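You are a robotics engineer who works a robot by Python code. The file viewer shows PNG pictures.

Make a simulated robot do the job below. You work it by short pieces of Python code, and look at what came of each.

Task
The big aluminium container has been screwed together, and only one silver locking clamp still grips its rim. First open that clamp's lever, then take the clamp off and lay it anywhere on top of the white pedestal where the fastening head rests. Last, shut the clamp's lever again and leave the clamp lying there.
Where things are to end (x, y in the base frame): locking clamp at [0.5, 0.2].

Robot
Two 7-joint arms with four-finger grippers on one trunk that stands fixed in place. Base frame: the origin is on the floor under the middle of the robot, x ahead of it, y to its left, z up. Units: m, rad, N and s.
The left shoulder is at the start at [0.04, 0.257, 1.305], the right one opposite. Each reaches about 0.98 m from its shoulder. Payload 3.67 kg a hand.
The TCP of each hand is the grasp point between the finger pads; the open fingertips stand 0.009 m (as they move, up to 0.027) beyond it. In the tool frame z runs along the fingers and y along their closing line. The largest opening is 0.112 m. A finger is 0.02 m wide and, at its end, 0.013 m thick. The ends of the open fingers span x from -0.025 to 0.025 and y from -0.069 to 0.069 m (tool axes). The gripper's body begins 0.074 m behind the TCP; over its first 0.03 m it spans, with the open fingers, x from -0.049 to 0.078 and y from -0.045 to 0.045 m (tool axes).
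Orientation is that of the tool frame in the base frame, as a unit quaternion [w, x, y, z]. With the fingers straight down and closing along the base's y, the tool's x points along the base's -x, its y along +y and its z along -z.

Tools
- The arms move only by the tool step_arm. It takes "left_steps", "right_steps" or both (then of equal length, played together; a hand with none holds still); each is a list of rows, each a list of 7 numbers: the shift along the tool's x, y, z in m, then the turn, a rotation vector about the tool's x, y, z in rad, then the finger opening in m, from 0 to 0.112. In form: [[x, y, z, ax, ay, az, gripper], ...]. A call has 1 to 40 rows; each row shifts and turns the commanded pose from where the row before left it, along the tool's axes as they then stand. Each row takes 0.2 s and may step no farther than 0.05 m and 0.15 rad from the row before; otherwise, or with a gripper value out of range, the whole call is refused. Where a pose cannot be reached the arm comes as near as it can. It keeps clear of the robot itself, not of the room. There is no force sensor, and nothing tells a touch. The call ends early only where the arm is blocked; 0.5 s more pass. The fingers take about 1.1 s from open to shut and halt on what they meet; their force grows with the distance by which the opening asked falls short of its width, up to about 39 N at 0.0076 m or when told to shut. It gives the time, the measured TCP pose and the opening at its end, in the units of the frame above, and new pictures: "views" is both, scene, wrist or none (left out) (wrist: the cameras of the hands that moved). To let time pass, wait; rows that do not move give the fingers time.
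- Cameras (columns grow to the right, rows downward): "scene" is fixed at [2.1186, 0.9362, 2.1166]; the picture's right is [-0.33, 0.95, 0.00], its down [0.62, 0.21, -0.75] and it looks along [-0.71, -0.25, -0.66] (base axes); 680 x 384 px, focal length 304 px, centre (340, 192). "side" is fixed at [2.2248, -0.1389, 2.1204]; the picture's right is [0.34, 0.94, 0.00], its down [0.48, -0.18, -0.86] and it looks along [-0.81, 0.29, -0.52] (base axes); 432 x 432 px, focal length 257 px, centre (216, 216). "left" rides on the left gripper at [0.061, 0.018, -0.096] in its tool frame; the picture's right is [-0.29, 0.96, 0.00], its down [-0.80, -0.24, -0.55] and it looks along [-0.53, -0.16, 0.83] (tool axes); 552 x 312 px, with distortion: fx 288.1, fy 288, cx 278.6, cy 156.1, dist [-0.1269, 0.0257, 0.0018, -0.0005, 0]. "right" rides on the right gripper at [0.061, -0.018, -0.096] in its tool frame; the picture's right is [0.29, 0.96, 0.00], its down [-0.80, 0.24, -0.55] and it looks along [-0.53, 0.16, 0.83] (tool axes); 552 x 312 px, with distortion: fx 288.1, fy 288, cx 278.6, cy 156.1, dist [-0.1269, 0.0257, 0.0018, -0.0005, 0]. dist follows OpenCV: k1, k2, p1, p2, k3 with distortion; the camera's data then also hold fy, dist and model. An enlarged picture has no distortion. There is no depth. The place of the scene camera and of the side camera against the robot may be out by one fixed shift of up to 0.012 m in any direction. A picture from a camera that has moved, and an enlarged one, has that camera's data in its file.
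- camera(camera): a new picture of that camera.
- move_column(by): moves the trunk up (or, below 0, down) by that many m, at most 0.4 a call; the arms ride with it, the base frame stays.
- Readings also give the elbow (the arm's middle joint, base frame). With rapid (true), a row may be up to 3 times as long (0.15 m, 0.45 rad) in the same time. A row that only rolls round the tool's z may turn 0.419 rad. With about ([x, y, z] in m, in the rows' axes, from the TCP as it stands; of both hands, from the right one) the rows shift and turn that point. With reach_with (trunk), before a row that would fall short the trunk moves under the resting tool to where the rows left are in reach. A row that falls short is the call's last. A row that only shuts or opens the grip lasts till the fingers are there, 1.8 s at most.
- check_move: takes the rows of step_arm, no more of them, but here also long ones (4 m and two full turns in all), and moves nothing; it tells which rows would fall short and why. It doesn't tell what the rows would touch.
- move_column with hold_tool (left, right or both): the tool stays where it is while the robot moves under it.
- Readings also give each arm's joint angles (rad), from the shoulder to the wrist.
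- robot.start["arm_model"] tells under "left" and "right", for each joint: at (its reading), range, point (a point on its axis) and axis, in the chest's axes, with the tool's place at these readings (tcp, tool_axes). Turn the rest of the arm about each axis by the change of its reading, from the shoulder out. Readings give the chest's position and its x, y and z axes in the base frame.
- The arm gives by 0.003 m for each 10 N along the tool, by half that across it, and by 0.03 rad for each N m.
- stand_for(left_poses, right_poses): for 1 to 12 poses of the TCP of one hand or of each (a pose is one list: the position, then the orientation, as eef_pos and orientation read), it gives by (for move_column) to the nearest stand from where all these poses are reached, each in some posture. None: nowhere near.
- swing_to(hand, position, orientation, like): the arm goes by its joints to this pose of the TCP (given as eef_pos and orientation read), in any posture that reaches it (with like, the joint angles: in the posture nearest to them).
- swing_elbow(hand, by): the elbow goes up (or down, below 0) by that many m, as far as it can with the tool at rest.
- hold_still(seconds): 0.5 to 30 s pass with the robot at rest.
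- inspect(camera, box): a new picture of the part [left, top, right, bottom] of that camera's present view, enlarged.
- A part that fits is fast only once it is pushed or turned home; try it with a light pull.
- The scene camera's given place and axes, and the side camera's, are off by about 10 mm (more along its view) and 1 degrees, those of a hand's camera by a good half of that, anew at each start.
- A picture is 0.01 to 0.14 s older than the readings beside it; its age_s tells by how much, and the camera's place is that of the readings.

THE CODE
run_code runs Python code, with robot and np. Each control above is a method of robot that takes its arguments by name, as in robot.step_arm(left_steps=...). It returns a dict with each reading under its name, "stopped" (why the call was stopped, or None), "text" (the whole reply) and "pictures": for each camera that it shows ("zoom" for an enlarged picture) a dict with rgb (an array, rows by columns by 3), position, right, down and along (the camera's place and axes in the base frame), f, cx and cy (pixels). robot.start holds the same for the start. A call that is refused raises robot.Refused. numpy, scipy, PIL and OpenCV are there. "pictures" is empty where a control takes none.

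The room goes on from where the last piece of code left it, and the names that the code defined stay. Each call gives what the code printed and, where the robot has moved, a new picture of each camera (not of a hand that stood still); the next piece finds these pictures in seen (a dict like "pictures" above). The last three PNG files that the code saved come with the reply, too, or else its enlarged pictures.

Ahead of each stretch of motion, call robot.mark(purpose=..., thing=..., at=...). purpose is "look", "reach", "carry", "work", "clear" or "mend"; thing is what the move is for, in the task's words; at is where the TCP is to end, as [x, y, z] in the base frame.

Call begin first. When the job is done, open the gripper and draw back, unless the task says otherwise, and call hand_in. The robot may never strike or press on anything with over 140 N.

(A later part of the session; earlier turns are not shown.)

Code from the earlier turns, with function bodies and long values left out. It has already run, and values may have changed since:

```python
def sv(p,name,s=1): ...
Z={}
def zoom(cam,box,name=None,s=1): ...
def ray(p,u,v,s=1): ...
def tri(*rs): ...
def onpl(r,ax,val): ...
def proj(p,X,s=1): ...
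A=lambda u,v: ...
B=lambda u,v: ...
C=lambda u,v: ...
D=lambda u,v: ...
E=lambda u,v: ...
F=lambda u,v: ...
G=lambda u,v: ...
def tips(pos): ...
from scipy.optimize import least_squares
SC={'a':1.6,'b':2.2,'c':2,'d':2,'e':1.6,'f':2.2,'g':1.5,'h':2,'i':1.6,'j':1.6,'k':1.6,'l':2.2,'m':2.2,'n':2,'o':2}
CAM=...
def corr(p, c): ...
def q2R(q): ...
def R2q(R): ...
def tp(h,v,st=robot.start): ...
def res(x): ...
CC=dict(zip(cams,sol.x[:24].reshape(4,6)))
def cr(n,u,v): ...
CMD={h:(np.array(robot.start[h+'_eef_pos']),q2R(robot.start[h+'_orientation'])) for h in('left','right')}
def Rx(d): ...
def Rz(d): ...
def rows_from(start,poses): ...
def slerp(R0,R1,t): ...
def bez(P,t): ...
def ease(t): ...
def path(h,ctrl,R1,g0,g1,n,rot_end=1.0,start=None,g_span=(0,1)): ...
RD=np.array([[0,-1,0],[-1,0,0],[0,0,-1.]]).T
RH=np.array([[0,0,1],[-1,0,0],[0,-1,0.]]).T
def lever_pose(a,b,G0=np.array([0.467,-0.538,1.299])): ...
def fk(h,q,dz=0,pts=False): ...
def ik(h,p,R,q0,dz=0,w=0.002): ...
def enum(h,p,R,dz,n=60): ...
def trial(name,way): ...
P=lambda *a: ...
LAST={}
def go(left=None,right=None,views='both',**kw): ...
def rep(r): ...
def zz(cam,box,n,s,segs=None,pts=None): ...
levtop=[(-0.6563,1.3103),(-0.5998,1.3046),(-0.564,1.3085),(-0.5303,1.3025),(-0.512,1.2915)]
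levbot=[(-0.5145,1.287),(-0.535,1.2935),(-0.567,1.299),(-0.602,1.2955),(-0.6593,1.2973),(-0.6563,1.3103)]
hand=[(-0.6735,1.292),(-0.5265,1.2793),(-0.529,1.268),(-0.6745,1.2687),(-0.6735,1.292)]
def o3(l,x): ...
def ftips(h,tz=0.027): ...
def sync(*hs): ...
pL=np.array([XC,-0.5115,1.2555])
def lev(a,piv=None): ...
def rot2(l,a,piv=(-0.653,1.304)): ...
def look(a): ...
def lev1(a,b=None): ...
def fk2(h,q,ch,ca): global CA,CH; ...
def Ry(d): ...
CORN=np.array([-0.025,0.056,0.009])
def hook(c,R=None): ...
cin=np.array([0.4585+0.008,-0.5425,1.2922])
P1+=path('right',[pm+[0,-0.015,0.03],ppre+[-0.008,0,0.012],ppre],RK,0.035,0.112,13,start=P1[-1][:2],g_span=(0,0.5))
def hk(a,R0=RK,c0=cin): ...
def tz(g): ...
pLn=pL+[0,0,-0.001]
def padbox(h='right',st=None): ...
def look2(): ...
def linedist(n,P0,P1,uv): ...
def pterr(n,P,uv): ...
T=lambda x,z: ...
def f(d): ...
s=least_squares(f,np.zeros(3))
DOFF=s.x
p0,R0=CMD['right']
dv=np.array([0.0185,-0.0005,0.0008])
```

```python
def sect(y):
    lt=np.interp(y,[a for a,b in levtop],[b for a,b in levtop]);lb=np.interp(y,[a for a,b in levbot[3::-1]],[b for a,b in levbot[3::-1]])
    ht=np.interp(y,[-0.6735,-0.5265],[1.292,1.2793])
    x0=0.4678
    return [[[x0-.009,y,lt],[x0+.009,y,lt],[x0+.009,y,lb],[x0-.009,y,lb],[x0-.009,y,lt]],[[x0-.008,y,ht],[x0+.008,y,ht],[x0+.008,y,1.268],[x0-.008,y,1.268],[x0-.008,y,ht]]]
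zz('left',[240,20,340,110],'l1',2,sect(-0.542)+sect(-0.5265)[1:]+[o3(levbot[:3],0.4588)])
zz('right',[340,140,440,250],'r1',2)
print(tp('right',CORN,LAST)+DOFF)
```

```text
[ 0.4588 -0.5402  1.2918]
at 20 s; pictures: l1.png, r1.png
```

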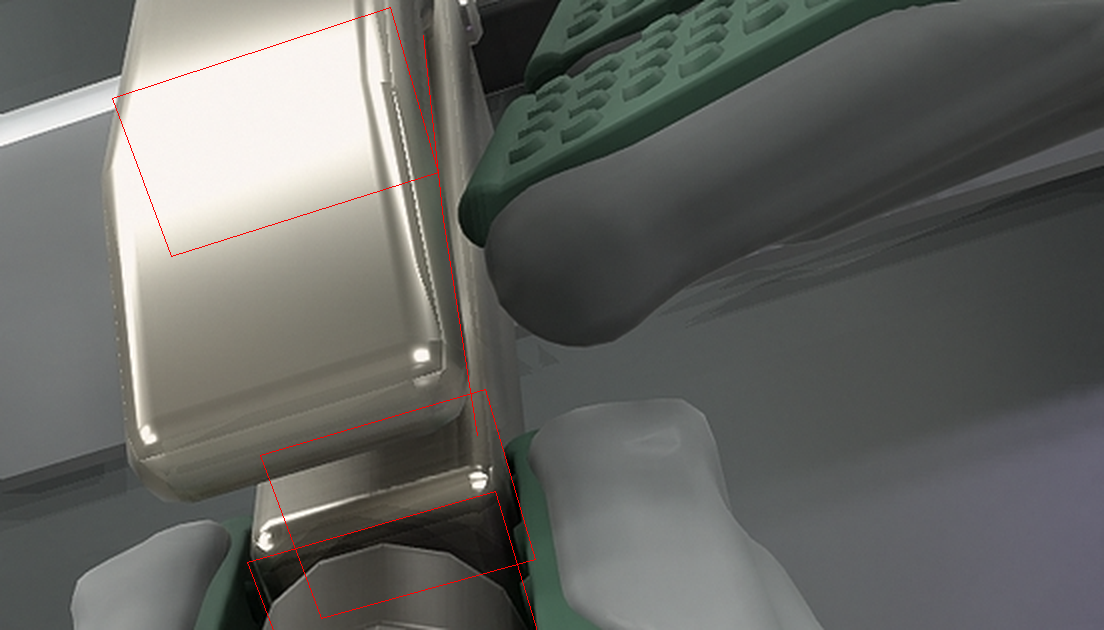

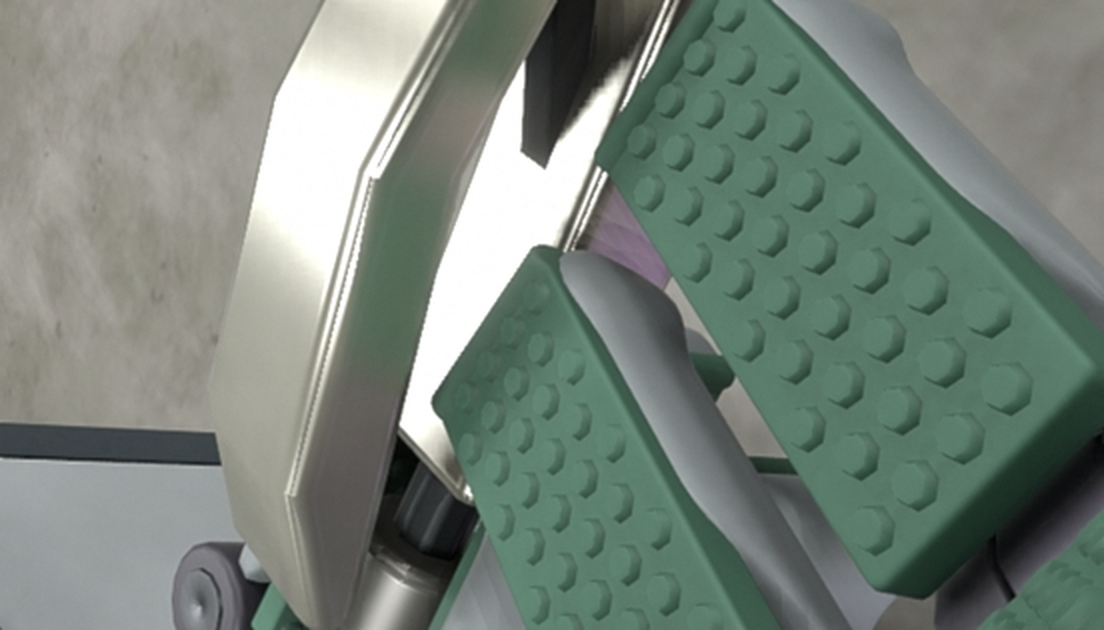

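```python
RK=Rx(-3)@Rz(-4)@Ry(-60)@RD
# offset between commanded and true pose, unloaded: reading error + calibration
OFF=DOFF+np.array([0.0005,-0.001,0.001])
def hookT(c,R): return np.array(c)-OFF-R@CORN,R
R0=CMD['right'][1]
c_now=CMD['right'][0]+R0@CORN+OFF;print(c_now)
way=[([0.458,-0.5415,1.2915],0.0),([0.454,-0.5415,1.2895],0.35),([0.4535,-0.5415,1.2872],0.72),([0.455,-0.5415,1.2862],1),([0.459,-0.5415,1.2862],1),([0.4625,-0.5415,1.2862],1),([0.4645,-0.5415,1.2862],1)]
P1=[(*hookT(c,slerp(R0,RK,t)),0.112) for c,t in way]
print(robot.check_move(right_steps=rows_from(CMD['right'],P1))['text'])
r=go(None,P1,views='none')
zz('left',[240,20,340,110],'l1',2,sect(-0.542))
zz('right',[340,140,440,250],'r1',2)
print(tp('right',CORN,LAST)+DOFF)
```

```text
[ 0.4667 -0.5415  1.2925]
every row is in reach
t 21.2 stopped None chest [0.0044, -0.0046, 1.303]
left [ 0.4675 -0.511   1.2536] err [ 0.      0.0005 -0.0009] [ 0.004  0.002 -0.006] open 0.0173 [ 1.4  -0.37 -1.48  1.   -0.4   0.22 -1.39]
right [ 0.4817 -0.5662  1.342 ] err [-0.0016  0.0004  0.001 ] [-0.004  0.005  0.006] open 0.1122 [ 0.11  0.92  0.81  2.18  1.05 -1.61 -1.5 ]
[ 0.462  -0.5405  1.2862]
at 21 s; pictures: scene, right, side, l1.png, r1.png
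```

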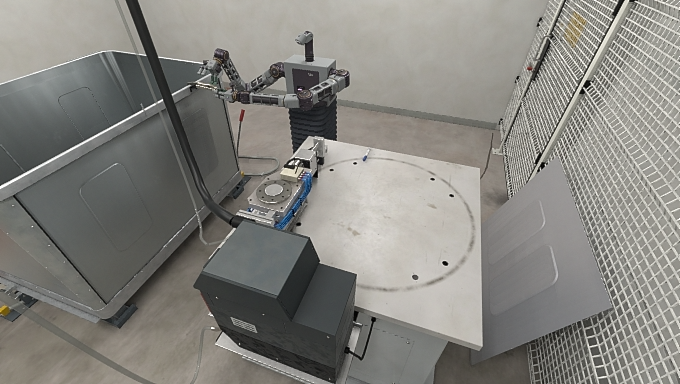

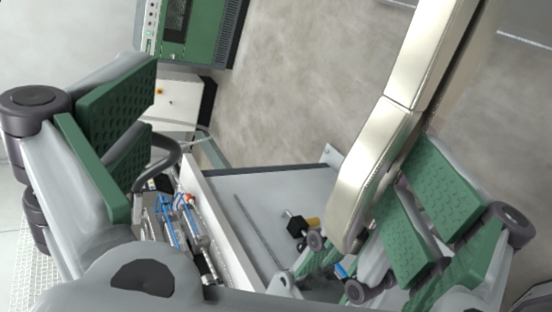

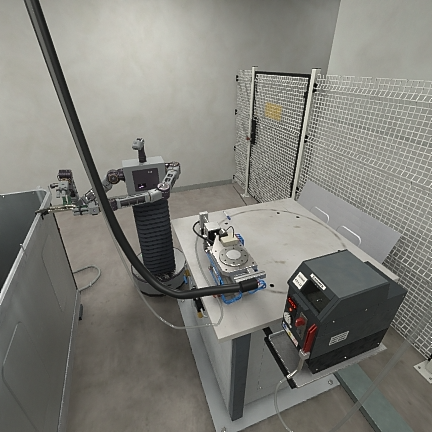

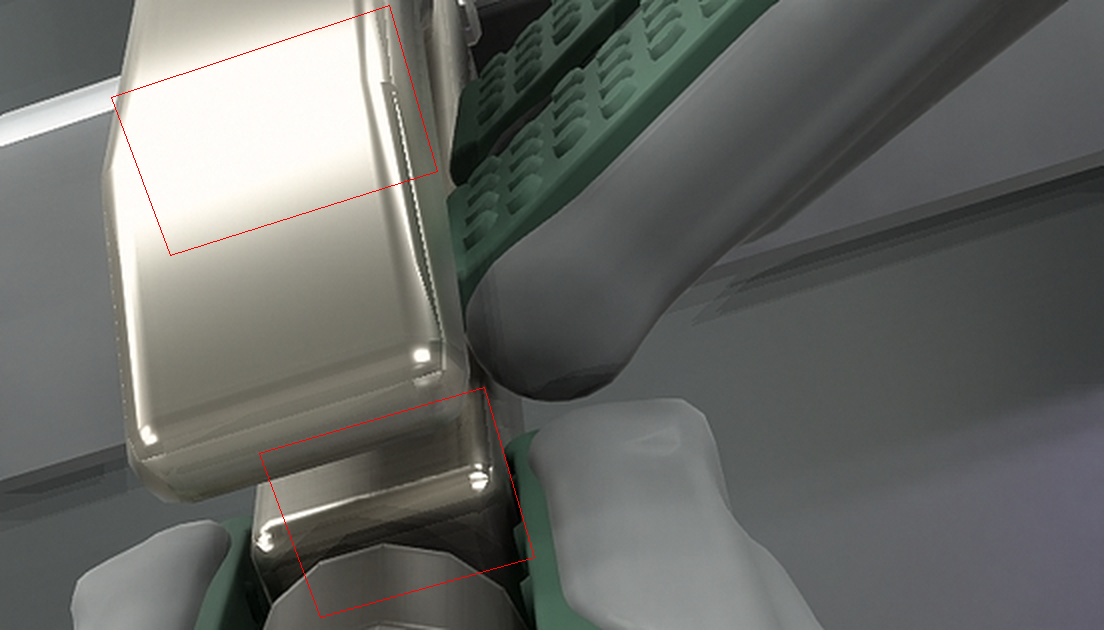

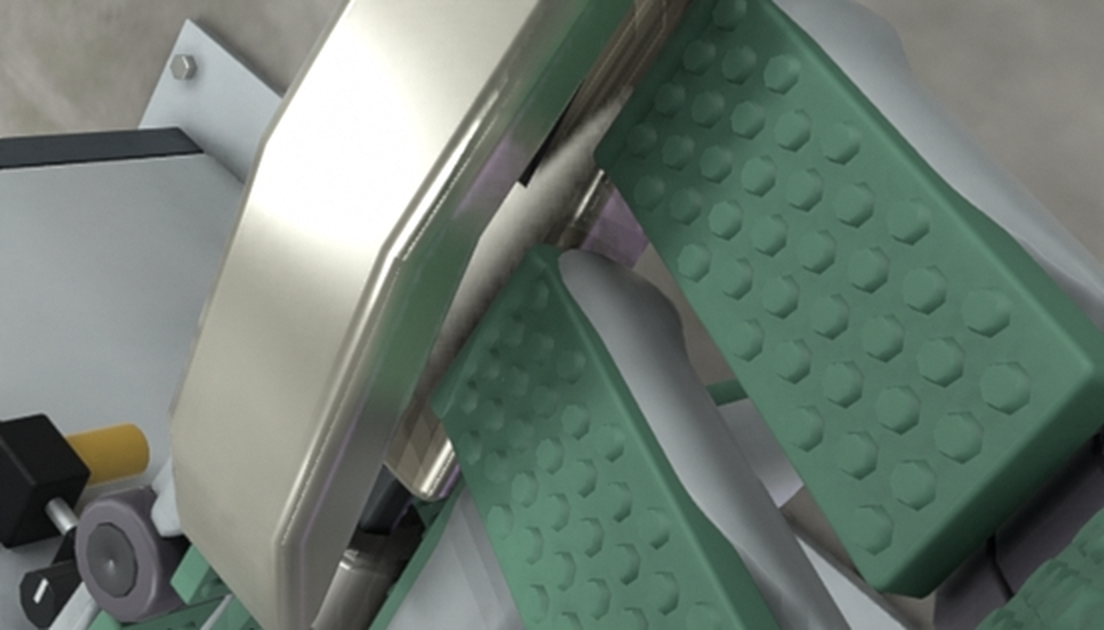

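```python
robot.mark(purpose='work',thing="pry the locking clamp's lever open",at=[0.487,-0.59,1.39])
pK0=CMD['right'][0].copy();nrm=np.array([0.42,0.03,0.907])
r=go(None,[(pK0+nrm*d,RK,0.112) for d in(0.003,0.006,0.009,0.012)],views='none')
zz('left',[200,0,360,110],'l1',2,sect(-0.542))
zz('side',[32,178,88,230],'s1',2.2,[o3(levtop+levbot,0.475),o3(hand,0.475)])
print(tp('right',CORN,LAST)+DOFF,r['chest axes'])
```

```text
t 22.1 stopped None chest [0.0027, -0.006, 1.3022]
left [ 0.4673 -0.5107  1.255 ] err [-0.0002  0.0008  0.0005] [ 0.009  0.005 -0.005] open 0.0173 [ 1.4  -0.36 -1.48  1.01 -0.4   0.22 -1.38]
right [ 0.4846 -0.5664  1.3438] err [-0.0037 -0.0002 -0.0081] [-0.009  0.029  0.018] open 0.1122 [ 0.12  0.94  0.78  2.16  1.07 -1.62 -1.5 ]
[ 0.4633 -0.5412  1.2883] [[1.0, -0.0006, -0.0021], [0.0007, 1.0, 0.0051], [0.0021, -0.0051, 1.0]]
at 22 s; pictures: scene, side, l1.png, s1.png
```

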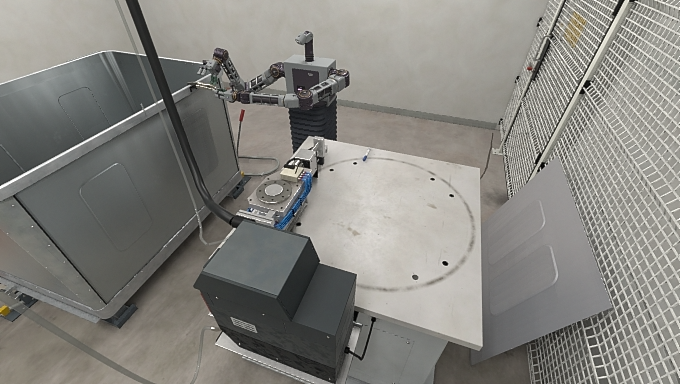

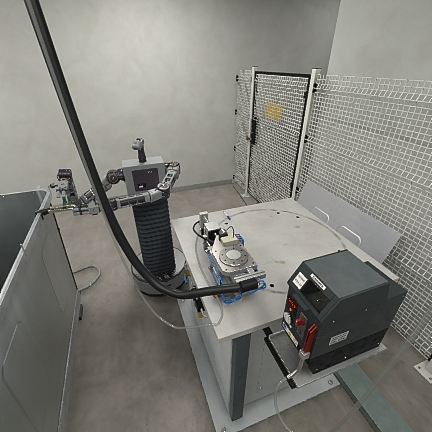

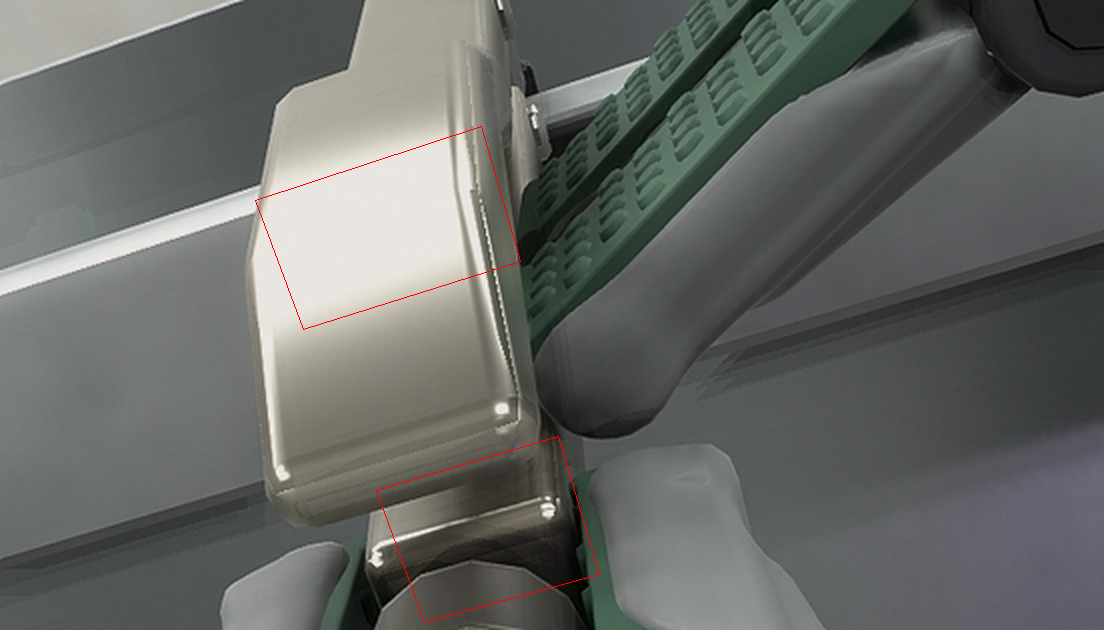

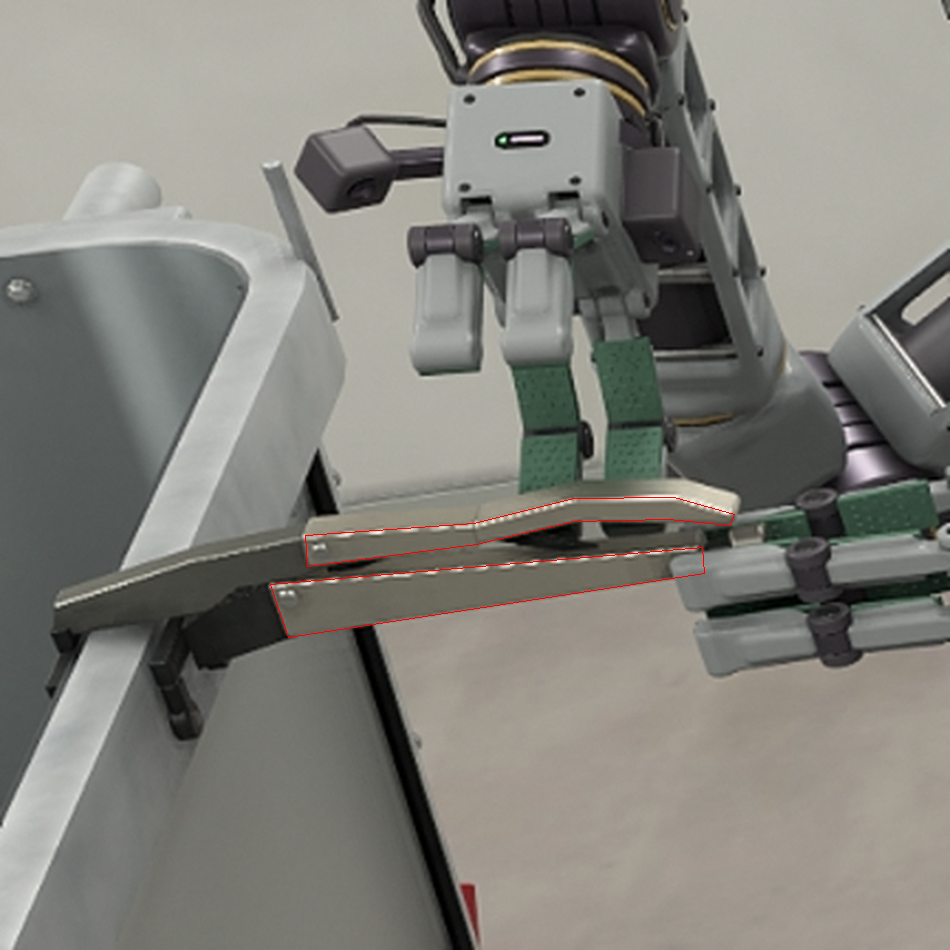

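```python
pK1=CMD['right'][0].copy();n2=np.array([0.22,0.0,0.975])
r=go(None,[(pK1+n2*d,Rx(a)@RK,0.112) for d,a in((0.0025,0.3),(0.005,0.6),(0.007,1))],views='none')
zz('left',[200,0,360,110],'l1',2,sect(-0.542))
zz('side',[32,178,88,230],'s1',2.2,[o3(levtop+levbot,0.475),o3(hand,0.475)])
print(tp('right',CORN,LAST)+DOFF,r['chest axes'])
```

```text
t 23.2 stopped None chest [0.0009, -0.0061, 1.3016]
left [ 0.4686 -0.5113  1.2563] err [0.0011 0.0002 0.0018] [-0.001  0.005 -0.001] open 0.0173 [ 1.39 -0.36 -1.48  1.01 -0.4   0.22 -1.4 ]
right [ 0.4858 -0.5666  1.3571] err [-0.004  -0.0004 -0.0016] [-0.015  0.01   0.016] open 0.1122 [ 0.14  0.96  0.78  2.15  1.08 -1.61 -1.48]
[ 0.4656 -0.5407  1.3015] [[1.0, 0.0005, -0.0016], [-0.0005, 1.0, 0.0054], [0.0016, -0.0054, 1.0]]
at 23 s; pictures: scene, right, left, side, l1.png, s1.png
```

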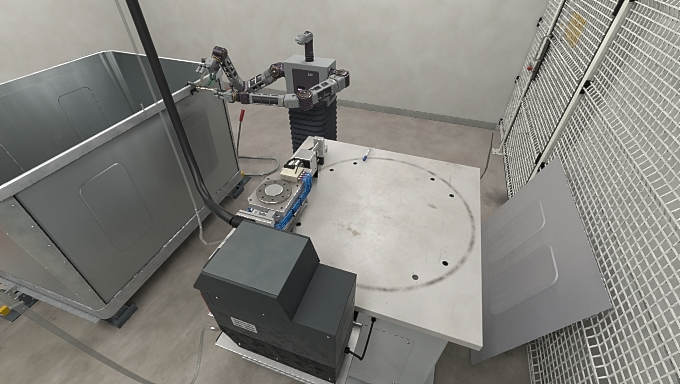

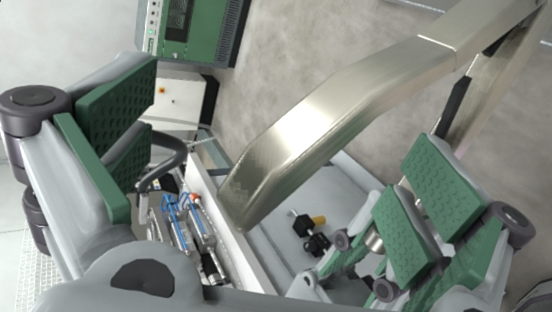

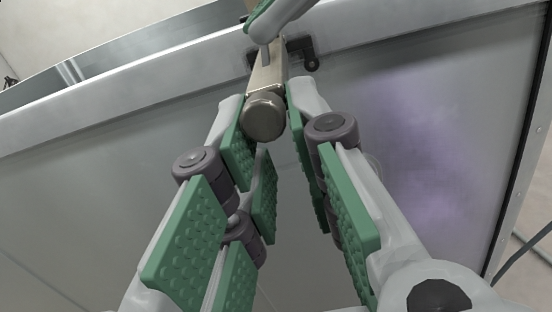

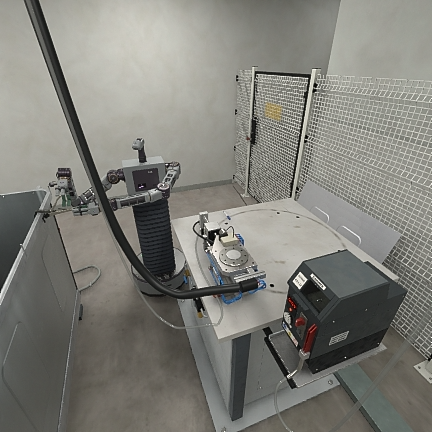

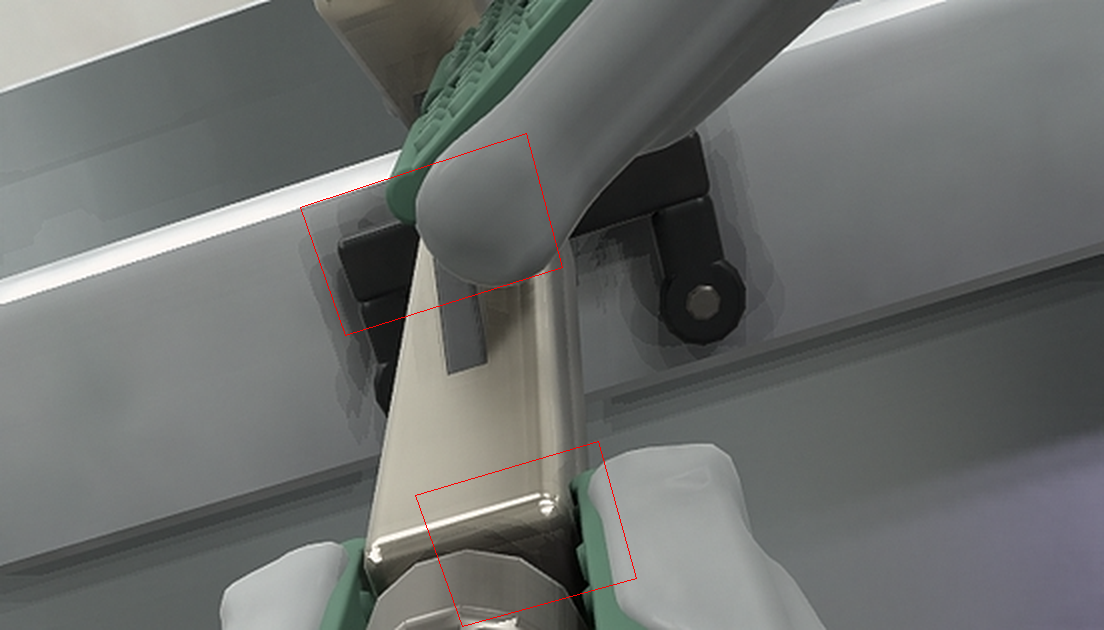

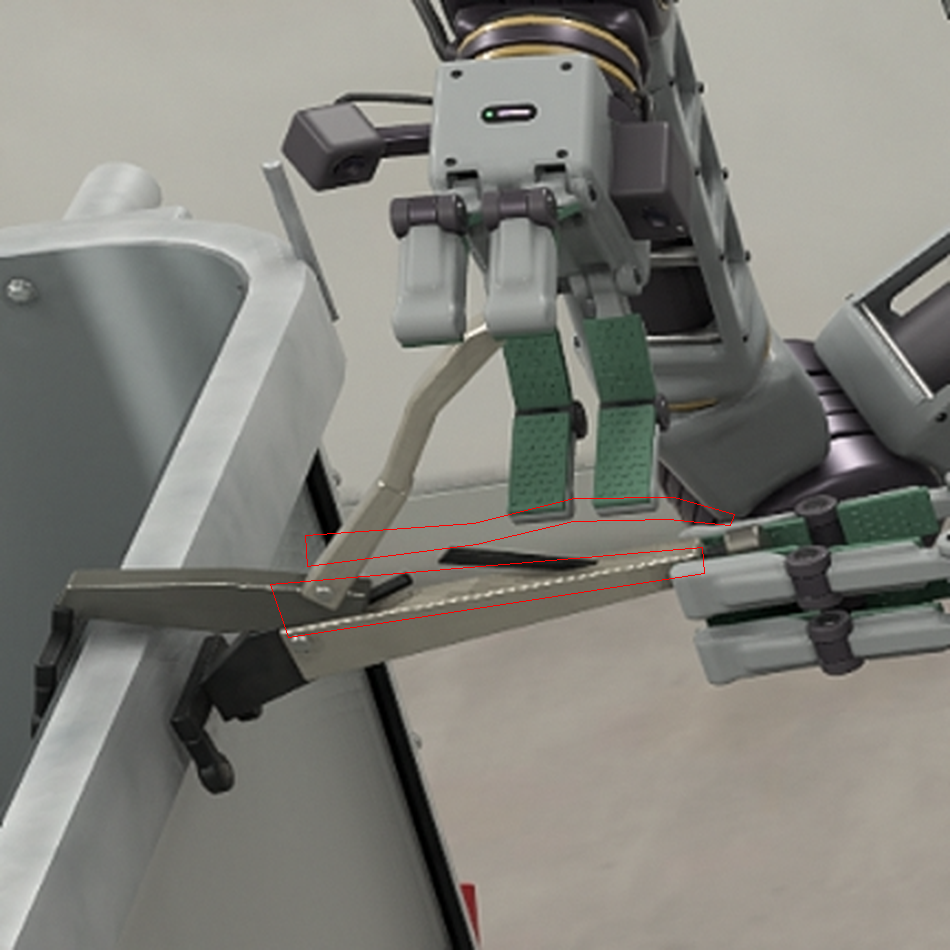

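```python
zz('scene',[182,66,228,104],'s2',1.6)
zz('side',[31,190,75,230],'s1',2.2)
zz('right',[200,0,552,260],'r1',2)
```

```text
at 23 s; pictures: s2.png, s1.png, r1.png
```

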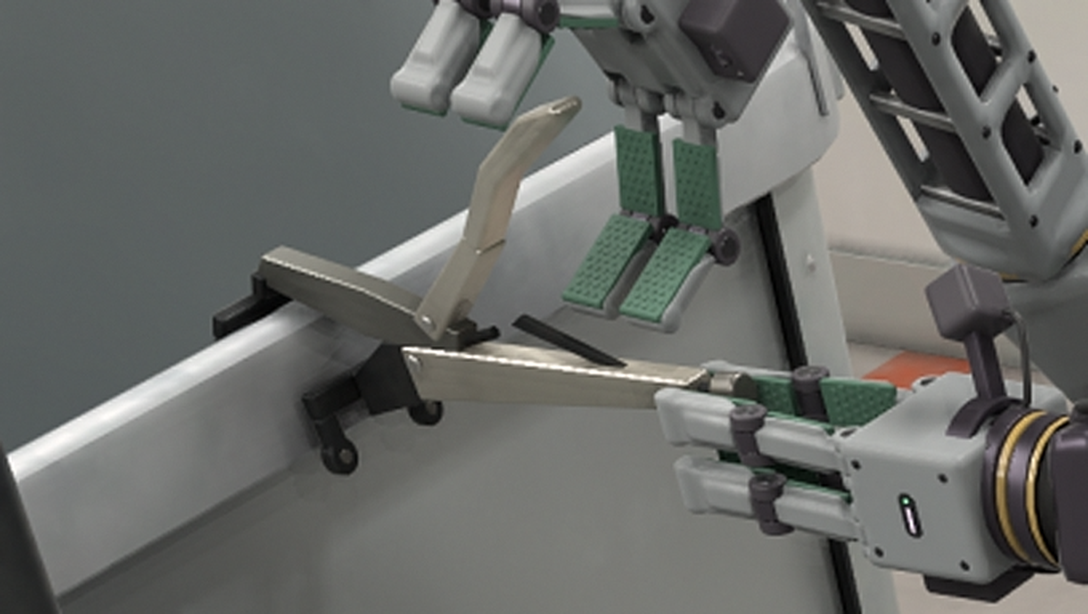

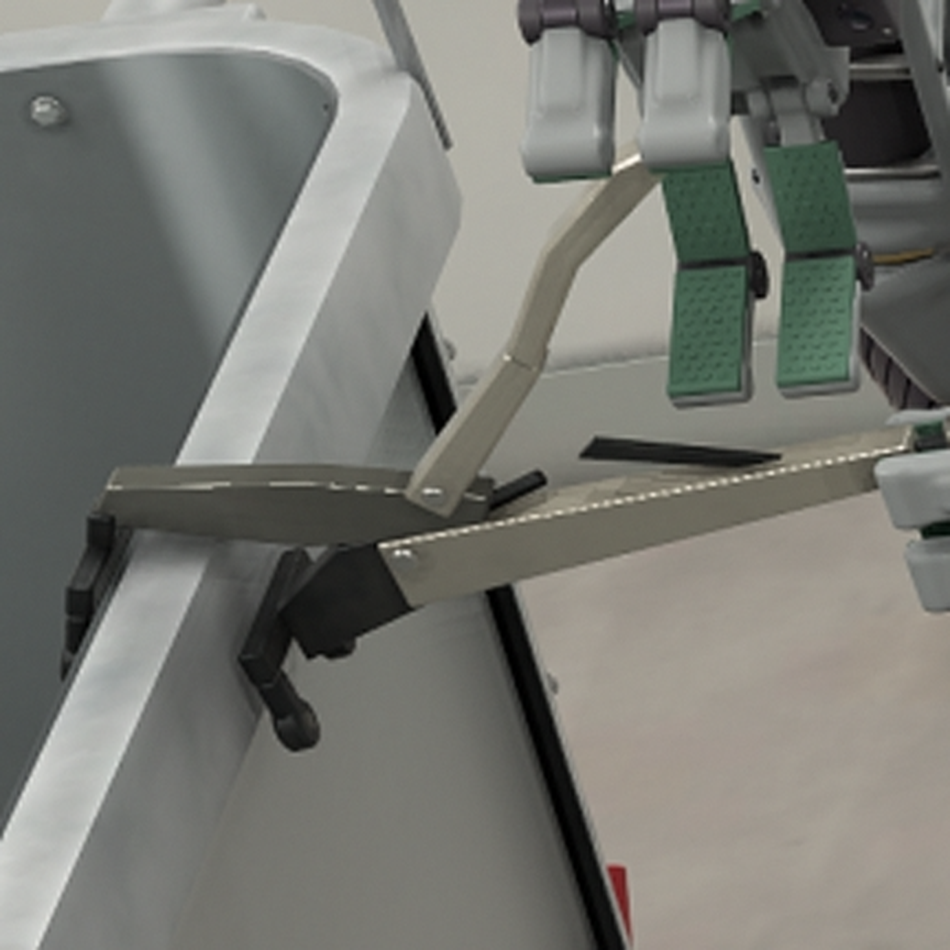

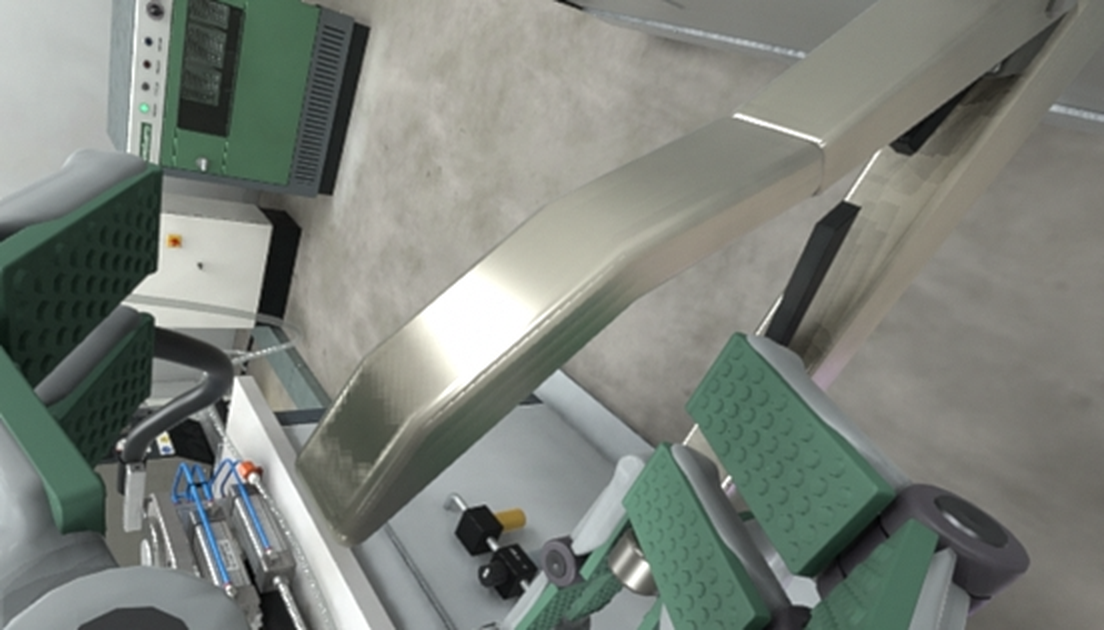

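```python
zz('scene',[185,80,205,97],'s3',1.6)
zz('side',[32,204,54,226],'s4',2.2)
zz('left',[220,0,340,150],'l1',2)
```

```text
at 23 s; pictures: s3.png, s4.png, l1.png
```

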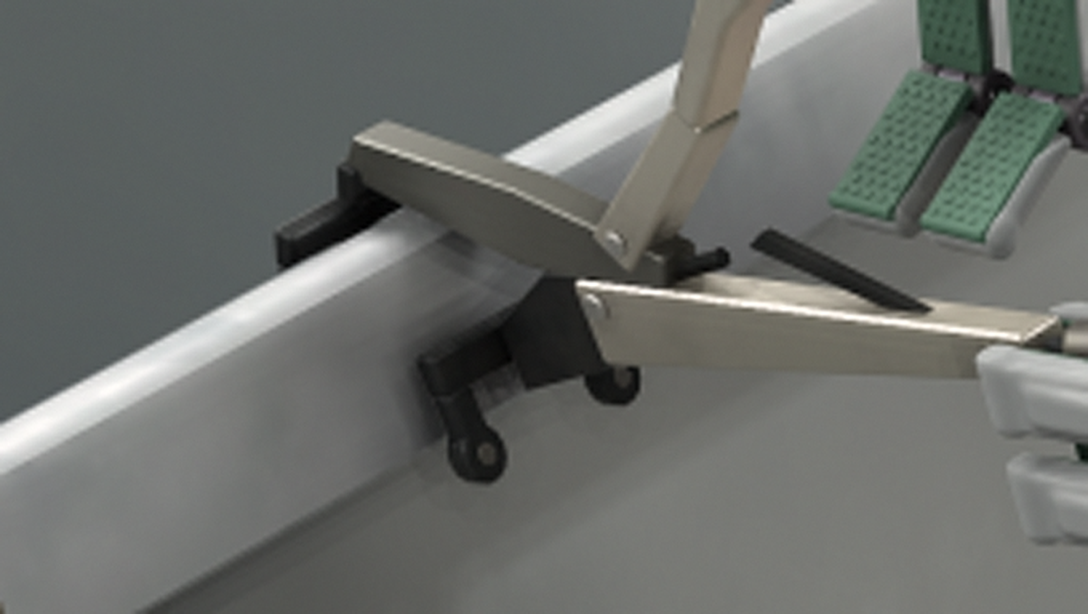

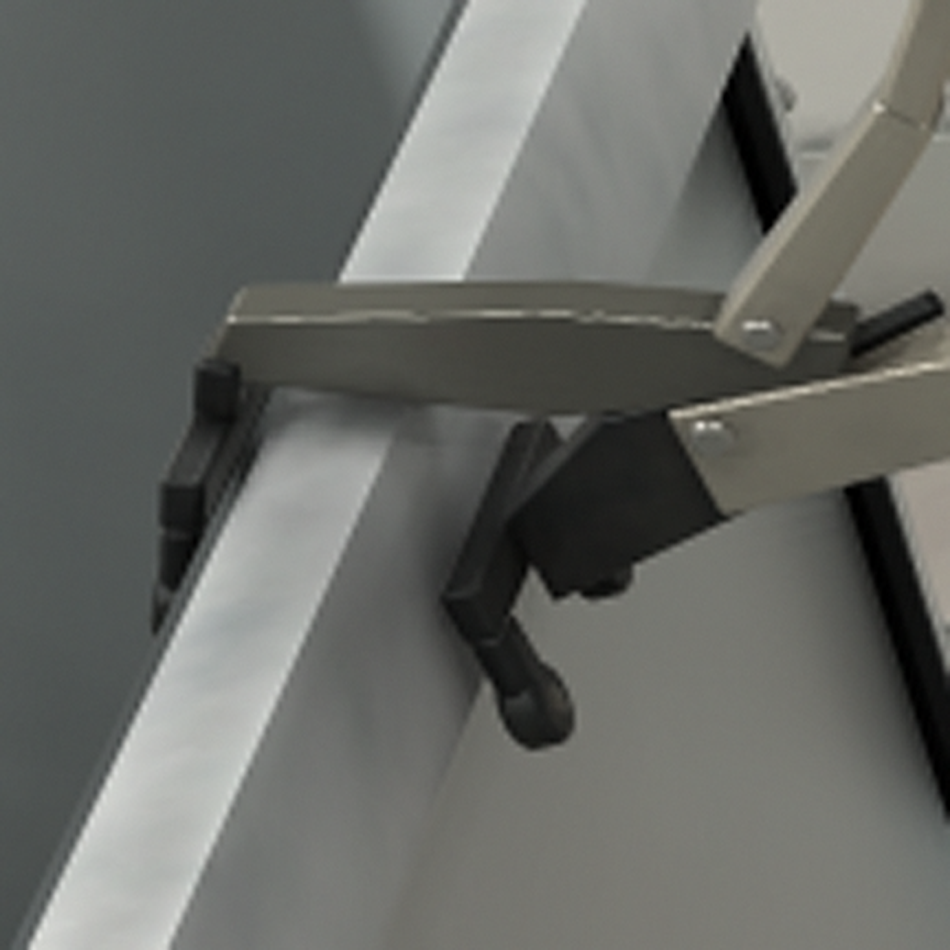

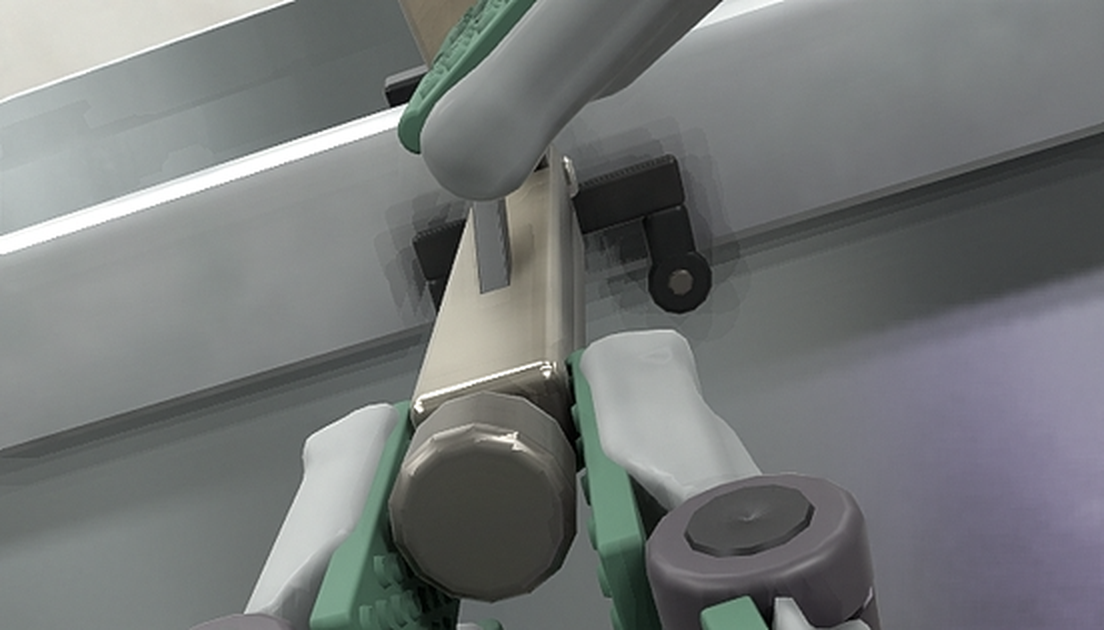

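```python
def T3(*obs):
    X,e=tri(*[cr(*o) for o in obs]);return X.round(4),e.round(4)
print('handle rivet +x',T3(('s3',594,306),('s4',711,435)))
print('lever rivet +x',T3(('s3',612,241),('s4',759,333)))
print('jaw tip top +x',T3(('s3',355,140),('s4',228,320)))
print('foot +x',T3(('s3',487,454),('s4',556,712)))
print('foot -x',T3(('s3',622,380),('l1',681,283)))
print('handle rivet -x',T3(('l1',570,175),('r1',1062,5)))
print('seam top +x',T3(('s2',466,240),('s1',503,358),('r1',737,116)))
print('hump top +x',T3(('s2',478,170),('s1',541,262),('r1',541,207)))
print('tip +x',T3(('s2',556,108),('r1',297,463)))
print('tip -x',T3(('s2',579,99),('r1',345,543)))
print('link top',T3(('s3',765,237),('s1',592,446),('r1',843,207)))
print('link bottom',T3(('s3',925,310),('s1',772,457),('l1',495,290)))
print('handle tail top +x',T3(('s3',1022,341),('l1',417,407)))
print('inner bar +x end',T3(('s3',278,238),('s4',165,487)))
xs=0.4775
for nm,n,l in(('handle','s3',[(577,283),(608,362),(978,378)]),('black','s3',[(503,322),(527,388),(545,277)]),('jaw','s4',[(228,320),(520,318),(720,333),(240,385),(570,413)]),('inner','s4',[(160,630)])):
    print(nm,[onpl(cr(n,u,v),0,xs if nm!='inner' else 0.50)[1:].round(4).tolist() for u,v in l])
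print('rim', [onpl(cr('s4',u,v),2,1.283).round(4) for u,v in((340,280),(465,280),(30,945),(170,945))])
print(T3(('s3',505,157),('s4',345,275)))
```

```text
handle rivet +x (array([ 0.4794, -0.6699,  1.2685]), array([0.0005, 0.0005]))
lever rivet +x (array([ 0.4807, -0.6559,  1.2885]), array([0.0007, 0.0007]))
jaw tip top +x (array([ 0.4759, -0.7375,  1.3043]), array([0., 0.]))
foot +x (array([ 0.4981, -0.7049,  1.228 ]), array([0.0017, 0.0017]))
foot -x (array([ 0.4444, -0.7021,  1.2309]), array([0.0006, 0.0006]))
handle rivet -x (array([ 0.4641, -0.6572,  1.2732]), array([0.0019, 0.0019]))
seam top +x (array([ 0.4782, -0.6247,  1.328 ]), array([0.0011, 0.0011, 0.0005]))
hump top +x (array([ 0.4811, -0.6049,  1.3596]), array([0.0012, 0.0017, 0.0007]))
tip +x (array([ 0.4787, -0.5592,  1.3903]), array([0.0017, 0.0017]))
tip -x (array([ 0.4637, -0.5584,  1.3891]), array([0.0007, 0.0007]))
link top (array([ 0.4707, -0.6147,  1.2919]), array([0.0012, 0.0013, 0.0022]))
link bottom (array([ 0.4724, -0.5663,  1.2796]), array([0.0011, 0.0008, 0.0006]))
handle tail top +x (array([ 0.4799, -0.5291,  1.2801]), array([0.001, 0.001]))
inner bar +x end (array([ 0.5021, -0.7483,  1.2858]), array([0.0001, 0.0001]))
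handle [[-0.675, 1.274], [-0.6727, 1.2523], [-0.5489, 1.2652]]
black [[-0.7047, 1.259], [-0.7036, 1.2406], [-0.6853, 1.2742]]
jaw [[-0.737, 1.3051], [-0.6928, 1.2966], [-0.6629, 1.2874], [-0.7393, 1.2919], [-0.691, 1.276]]
inner [[-0.759, 1.2567]]
rim [array([ 0.4203, -0.7368,  1.283 ]), array([ 0.4286, -0.7146,  1.283 ]), array([ 0.6596, -0.7375,  1.283 ]), array([ 0.6678, -0.7155,  1.283 ])]
(array([ 0.4295, -0.7328,  1.2858]), array([0.0021, 0.0021]))
at 23 s; pictures: none, as the robot has not moved
```

```python
XC2=0.4712
def seg(a,b,n=12): return [np.array(a)+(np.array(b)-np.array(a))*t for t in np.linspace(0,1,n)]
def poly(l): return [p for a,b in zip(l[:-1],l[1:]) for p in seg(a,b)]
lev2=poly([(-0.663,1.288),(-0.6247,1.328),(-0.605,1.36),(-0.58,1.383),(-0.559,1.39),(-0.556,1.386),(-0.618,1.322),(-0.652,1.281)])
jaw2=poly([(-0.663,1.288),(-0.693,1.297),(-0.7375,1.305),(-0.745,1.29)])
han2=poly([(-0.675,1.274),(-0.529,1.28),(-0.504,1.283)])+poly([(-0.6147,1.294),(-0.566,1.28)])
CL=np.array([[XC2+dx,y,z] for y,z in lev2+jaw2+han2 for dx in(-0.009,0.009)]+[[x,y,1.283] for x in np.arange(0.3,0.6,0.01) for y in(-0.7155,-0.737)]+[[XC2+x,-0.704,1.26] for x in np.arange(-0.031,0.032,0.005)])
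def boxd(P,lo,hi): return np.linalg.norm(np.maximum(0,np.maximum(np.array(lo)-P,P-np.array(hi))),axis=1).min()
def clear(p,R,g,C=None):
    P=((CL if C is None else C)-p)@R;t=tz(g);out={}
    out['body']=min(boxd(P,[-0.049,-0.045,-0.2],[0.03,0.045,-0.074]),boxd(P,[0.03,-0.04,-0.12],[0.078,0.0,-0.074]))
    Q=P.copy();Q[:,1]=abs(Q[:,1])
    out['fing']=boxd(Q,[-0.028,g/2,t-0.045],[0.028,g/2+0.018,t])
    out['prox']=min(boxd(Q,[-0.025,y-0.008,z-0.004],[0.025,y+0.008,z+0.004]) for y,z in seg((g/2+0.01,t-0.045),(0.026,-0.074),6))
    return {k:round(float(v),3) for k,v in out.items()}
RB=Rx(10)@RD
tipB=np.array([XC2,-0.660,1.2425]);pB=tipB-RB[:,2]*0.0255;print(pB)
pBpre=pB-RB[:,2]*0.058
sync('right')
P1=path('right',[[0.455,-0.572,1.366],[0.47,-0.68,1.385],pBpre],RB,0.112,0.046,15,rot_end=0.85,g_span=(0.5,1))
P2=path('right',[pB],RB,0.046,0.034,5,start=P1[-1][:2])
for p,R,g in P1+P2: print(p,round(g,3),clear(p,R,g))
print(robot.check_move(right_steps=rows_from(CMD['right'],P1+P2+[(pB+[0,0,0.06],RB,0.0)]))['text'])
r_=np.array(rows_from(CMD['right'],P1));print(np.linalg.norm(r_[:,:3],axis=1).max(),np.linalg.norm(r_[:,3:6],axis=1).max())
```

```text
[ 0.4712 -0.6644  1.2676]
[ 0.4823 -0.5677  1.3582] 0.112 {'body': 0.039, 'fing': 0.014, 'prox': 0.027}
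[ 0.4785 -0.5705  1.3597] 0.112 {'body': 0.042, 'fing': 0.021, 'prox': 0.03}
[ 0.4747 -0.5754  1.3615] 0.112 {'body': 0.045, 'fing': 0.025, 'prox': 0.034}
[ 0.4714 -0.5829  1.3635] 0.112 {'body': 0.048, 'fing': 0.027, 'prox': 0.037}
[ 0.4689 -0.5928  1.3653] 0.112 {'body': 0.051, 'fing': 0.032, 'prox': 0.039}
[ 0.4673 -0.6047  1.3667] 0.112 {'body': 0.053, 'fing': 0.036, 'prox': 0.044}
[ 0.4666 -0.6179  1.3671] 0.112 {'body': 0.057, 'fing': 0.039, 'prox': 0.048}
[ 0.4666 -0.6313  1.3663] 0.108 {'body': 0.061, 'fing': 0.042, 'prox': 0.052}
[ 0.4672 -0.6441  1.3638] 0.099 {'body': 0.064, 'fing': 0.039, 'prox': 0.054}
[ 0.468  -0.6551  1.3598] 0.09 {'body': 0.067, 'fing': 0.036, 'prox': 0.053}
[ 0.469  -0.6638  1.354 ] 0.081 {'body': 0.069, 'fing': 0.033, 'prox': 0.052}
[ 0.4699 -0.6699  1.347 ] 0.072 {'body': 0.069, 'fing': 0.029, 'prox': 0.05}
[ 0.4706 -0.6733  1.3393] 0.064 {'body': 0.067, 'fing': 0.023, 'prox': 0.046}
[ 0.471  -0.6746  1.3315] 0.055 {'body': 0.062, 'fing': 0.018, 'prox': 0.041}
[ 0.4712 -0.6745  1.3247] 0.046 {'body': 0.057, 'fing': 0.014, 'prox': 0.035}
[ 0.4712 -0.673   1.316 ] 0.044 {'body': 0.05, 'fing': 0.013, 'prox': 0.028}
[ 0.4712 -0.6707  1.3033] 0.041 {'body': 0.039, 'fing': 0.012, 'prox': 0.019}
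[ 0.4712 -0.6682  1.2891] 0.039 {'body': 0.029, 'fing': 0.01, 'prox': 0.012}
[ 0.4712 -0.666   1.2763] 0.036 {'body': 0.021, 'fing': 0.009, 'prox': 0.011}
[ 0.4712 -0.6644  1.2676] 0.034 {'body': 0.015, 'fing': 0.008, 'prox': 0.01}
every row is in reach
0.01347724591843753 0.10446390132582309
at 23 s; pictures: scene, side
```

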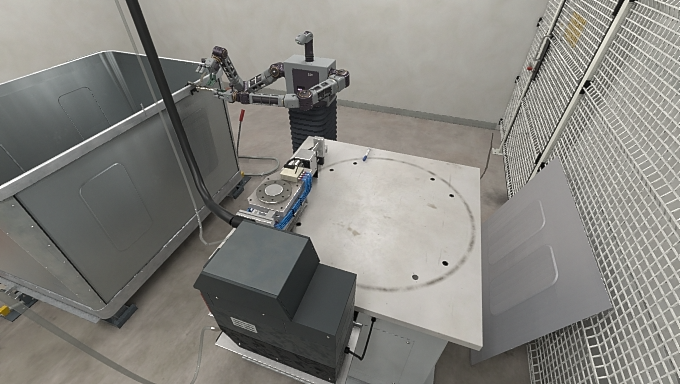

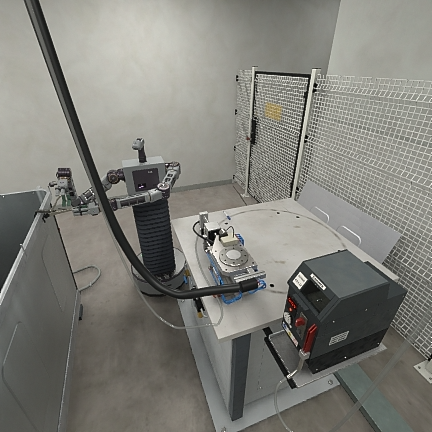

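```python
CMD['right']=(pK1+n2*0.007,Rx(1)@RK)
P1=path('right',[[0.452,-0.572,1.366],[0.47,-0.68,1.385],pBpre],RB,0.112,0.046,14,rot_end=0.85,g_span=(0.5,1))
print(min(min(clear(*a).values()) for a in P1))
robot.mark(purpose='reach',thing='locking clamp (its body, to take it off the rim)',at=[float(v) for v in pB])
r=go(None,P1,views='none')
LV=[(-0.663,1.288),(-0.6247,1.328),(-0.605,1.36),(-0.58,1.383),(-0.559,1.39)]
HN=[(-0.529,1.28),(-0.675,1.274),(-0.6727,1.2523),(-0.5489,1.2652)]
JW=[(-0.663,1.288),(-0.693,1.297),(-0.7375,1.305)]
def look3():
    zz('right',[150,0,420,200],'r1',2,[o3(LV,XC2+.009),o3(LV,XC2-.009),o3(JW,XC2+.0065),o3(JW,XC2-.0065),o3(HN,XC2+.008)],ftips('right',.025))
    zz('left',[200,0,360,110],'l1',2,[o3(HN[:2],XC2+.008),o3(HN,XC2-.008)],ftips('right',.025))
    zz('side',[28,180,78,230],'s1',2.2,[o3(LV,XC2+.009),o3(HN,XC2+.008)],ftips('right',.025))
look3()
```

```text
0.012
t 27.5 stopped None chest [0.006, -0.0048, 1.3024]
left [ 0.4696 -0.5112  1.2547] err [0.0021 0.0003 0.0002] [0.007 0.005 0.001] open 0.0173 [ 1.4  -0.36 -1.49  1.01 -0.4   0.2  -1.38]
right [ 0.4692 -0.6737  1.3276] err [-0.002   0.0008  0.0029] [-0.005  0.008  0.008] open 0.0456 [-0.23  1.97  0.37  1.15  2.05 -1.87 -1.79]
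at 28 s; pictures: scene, right, left, side, r1.png, l1.png, s1.png
```

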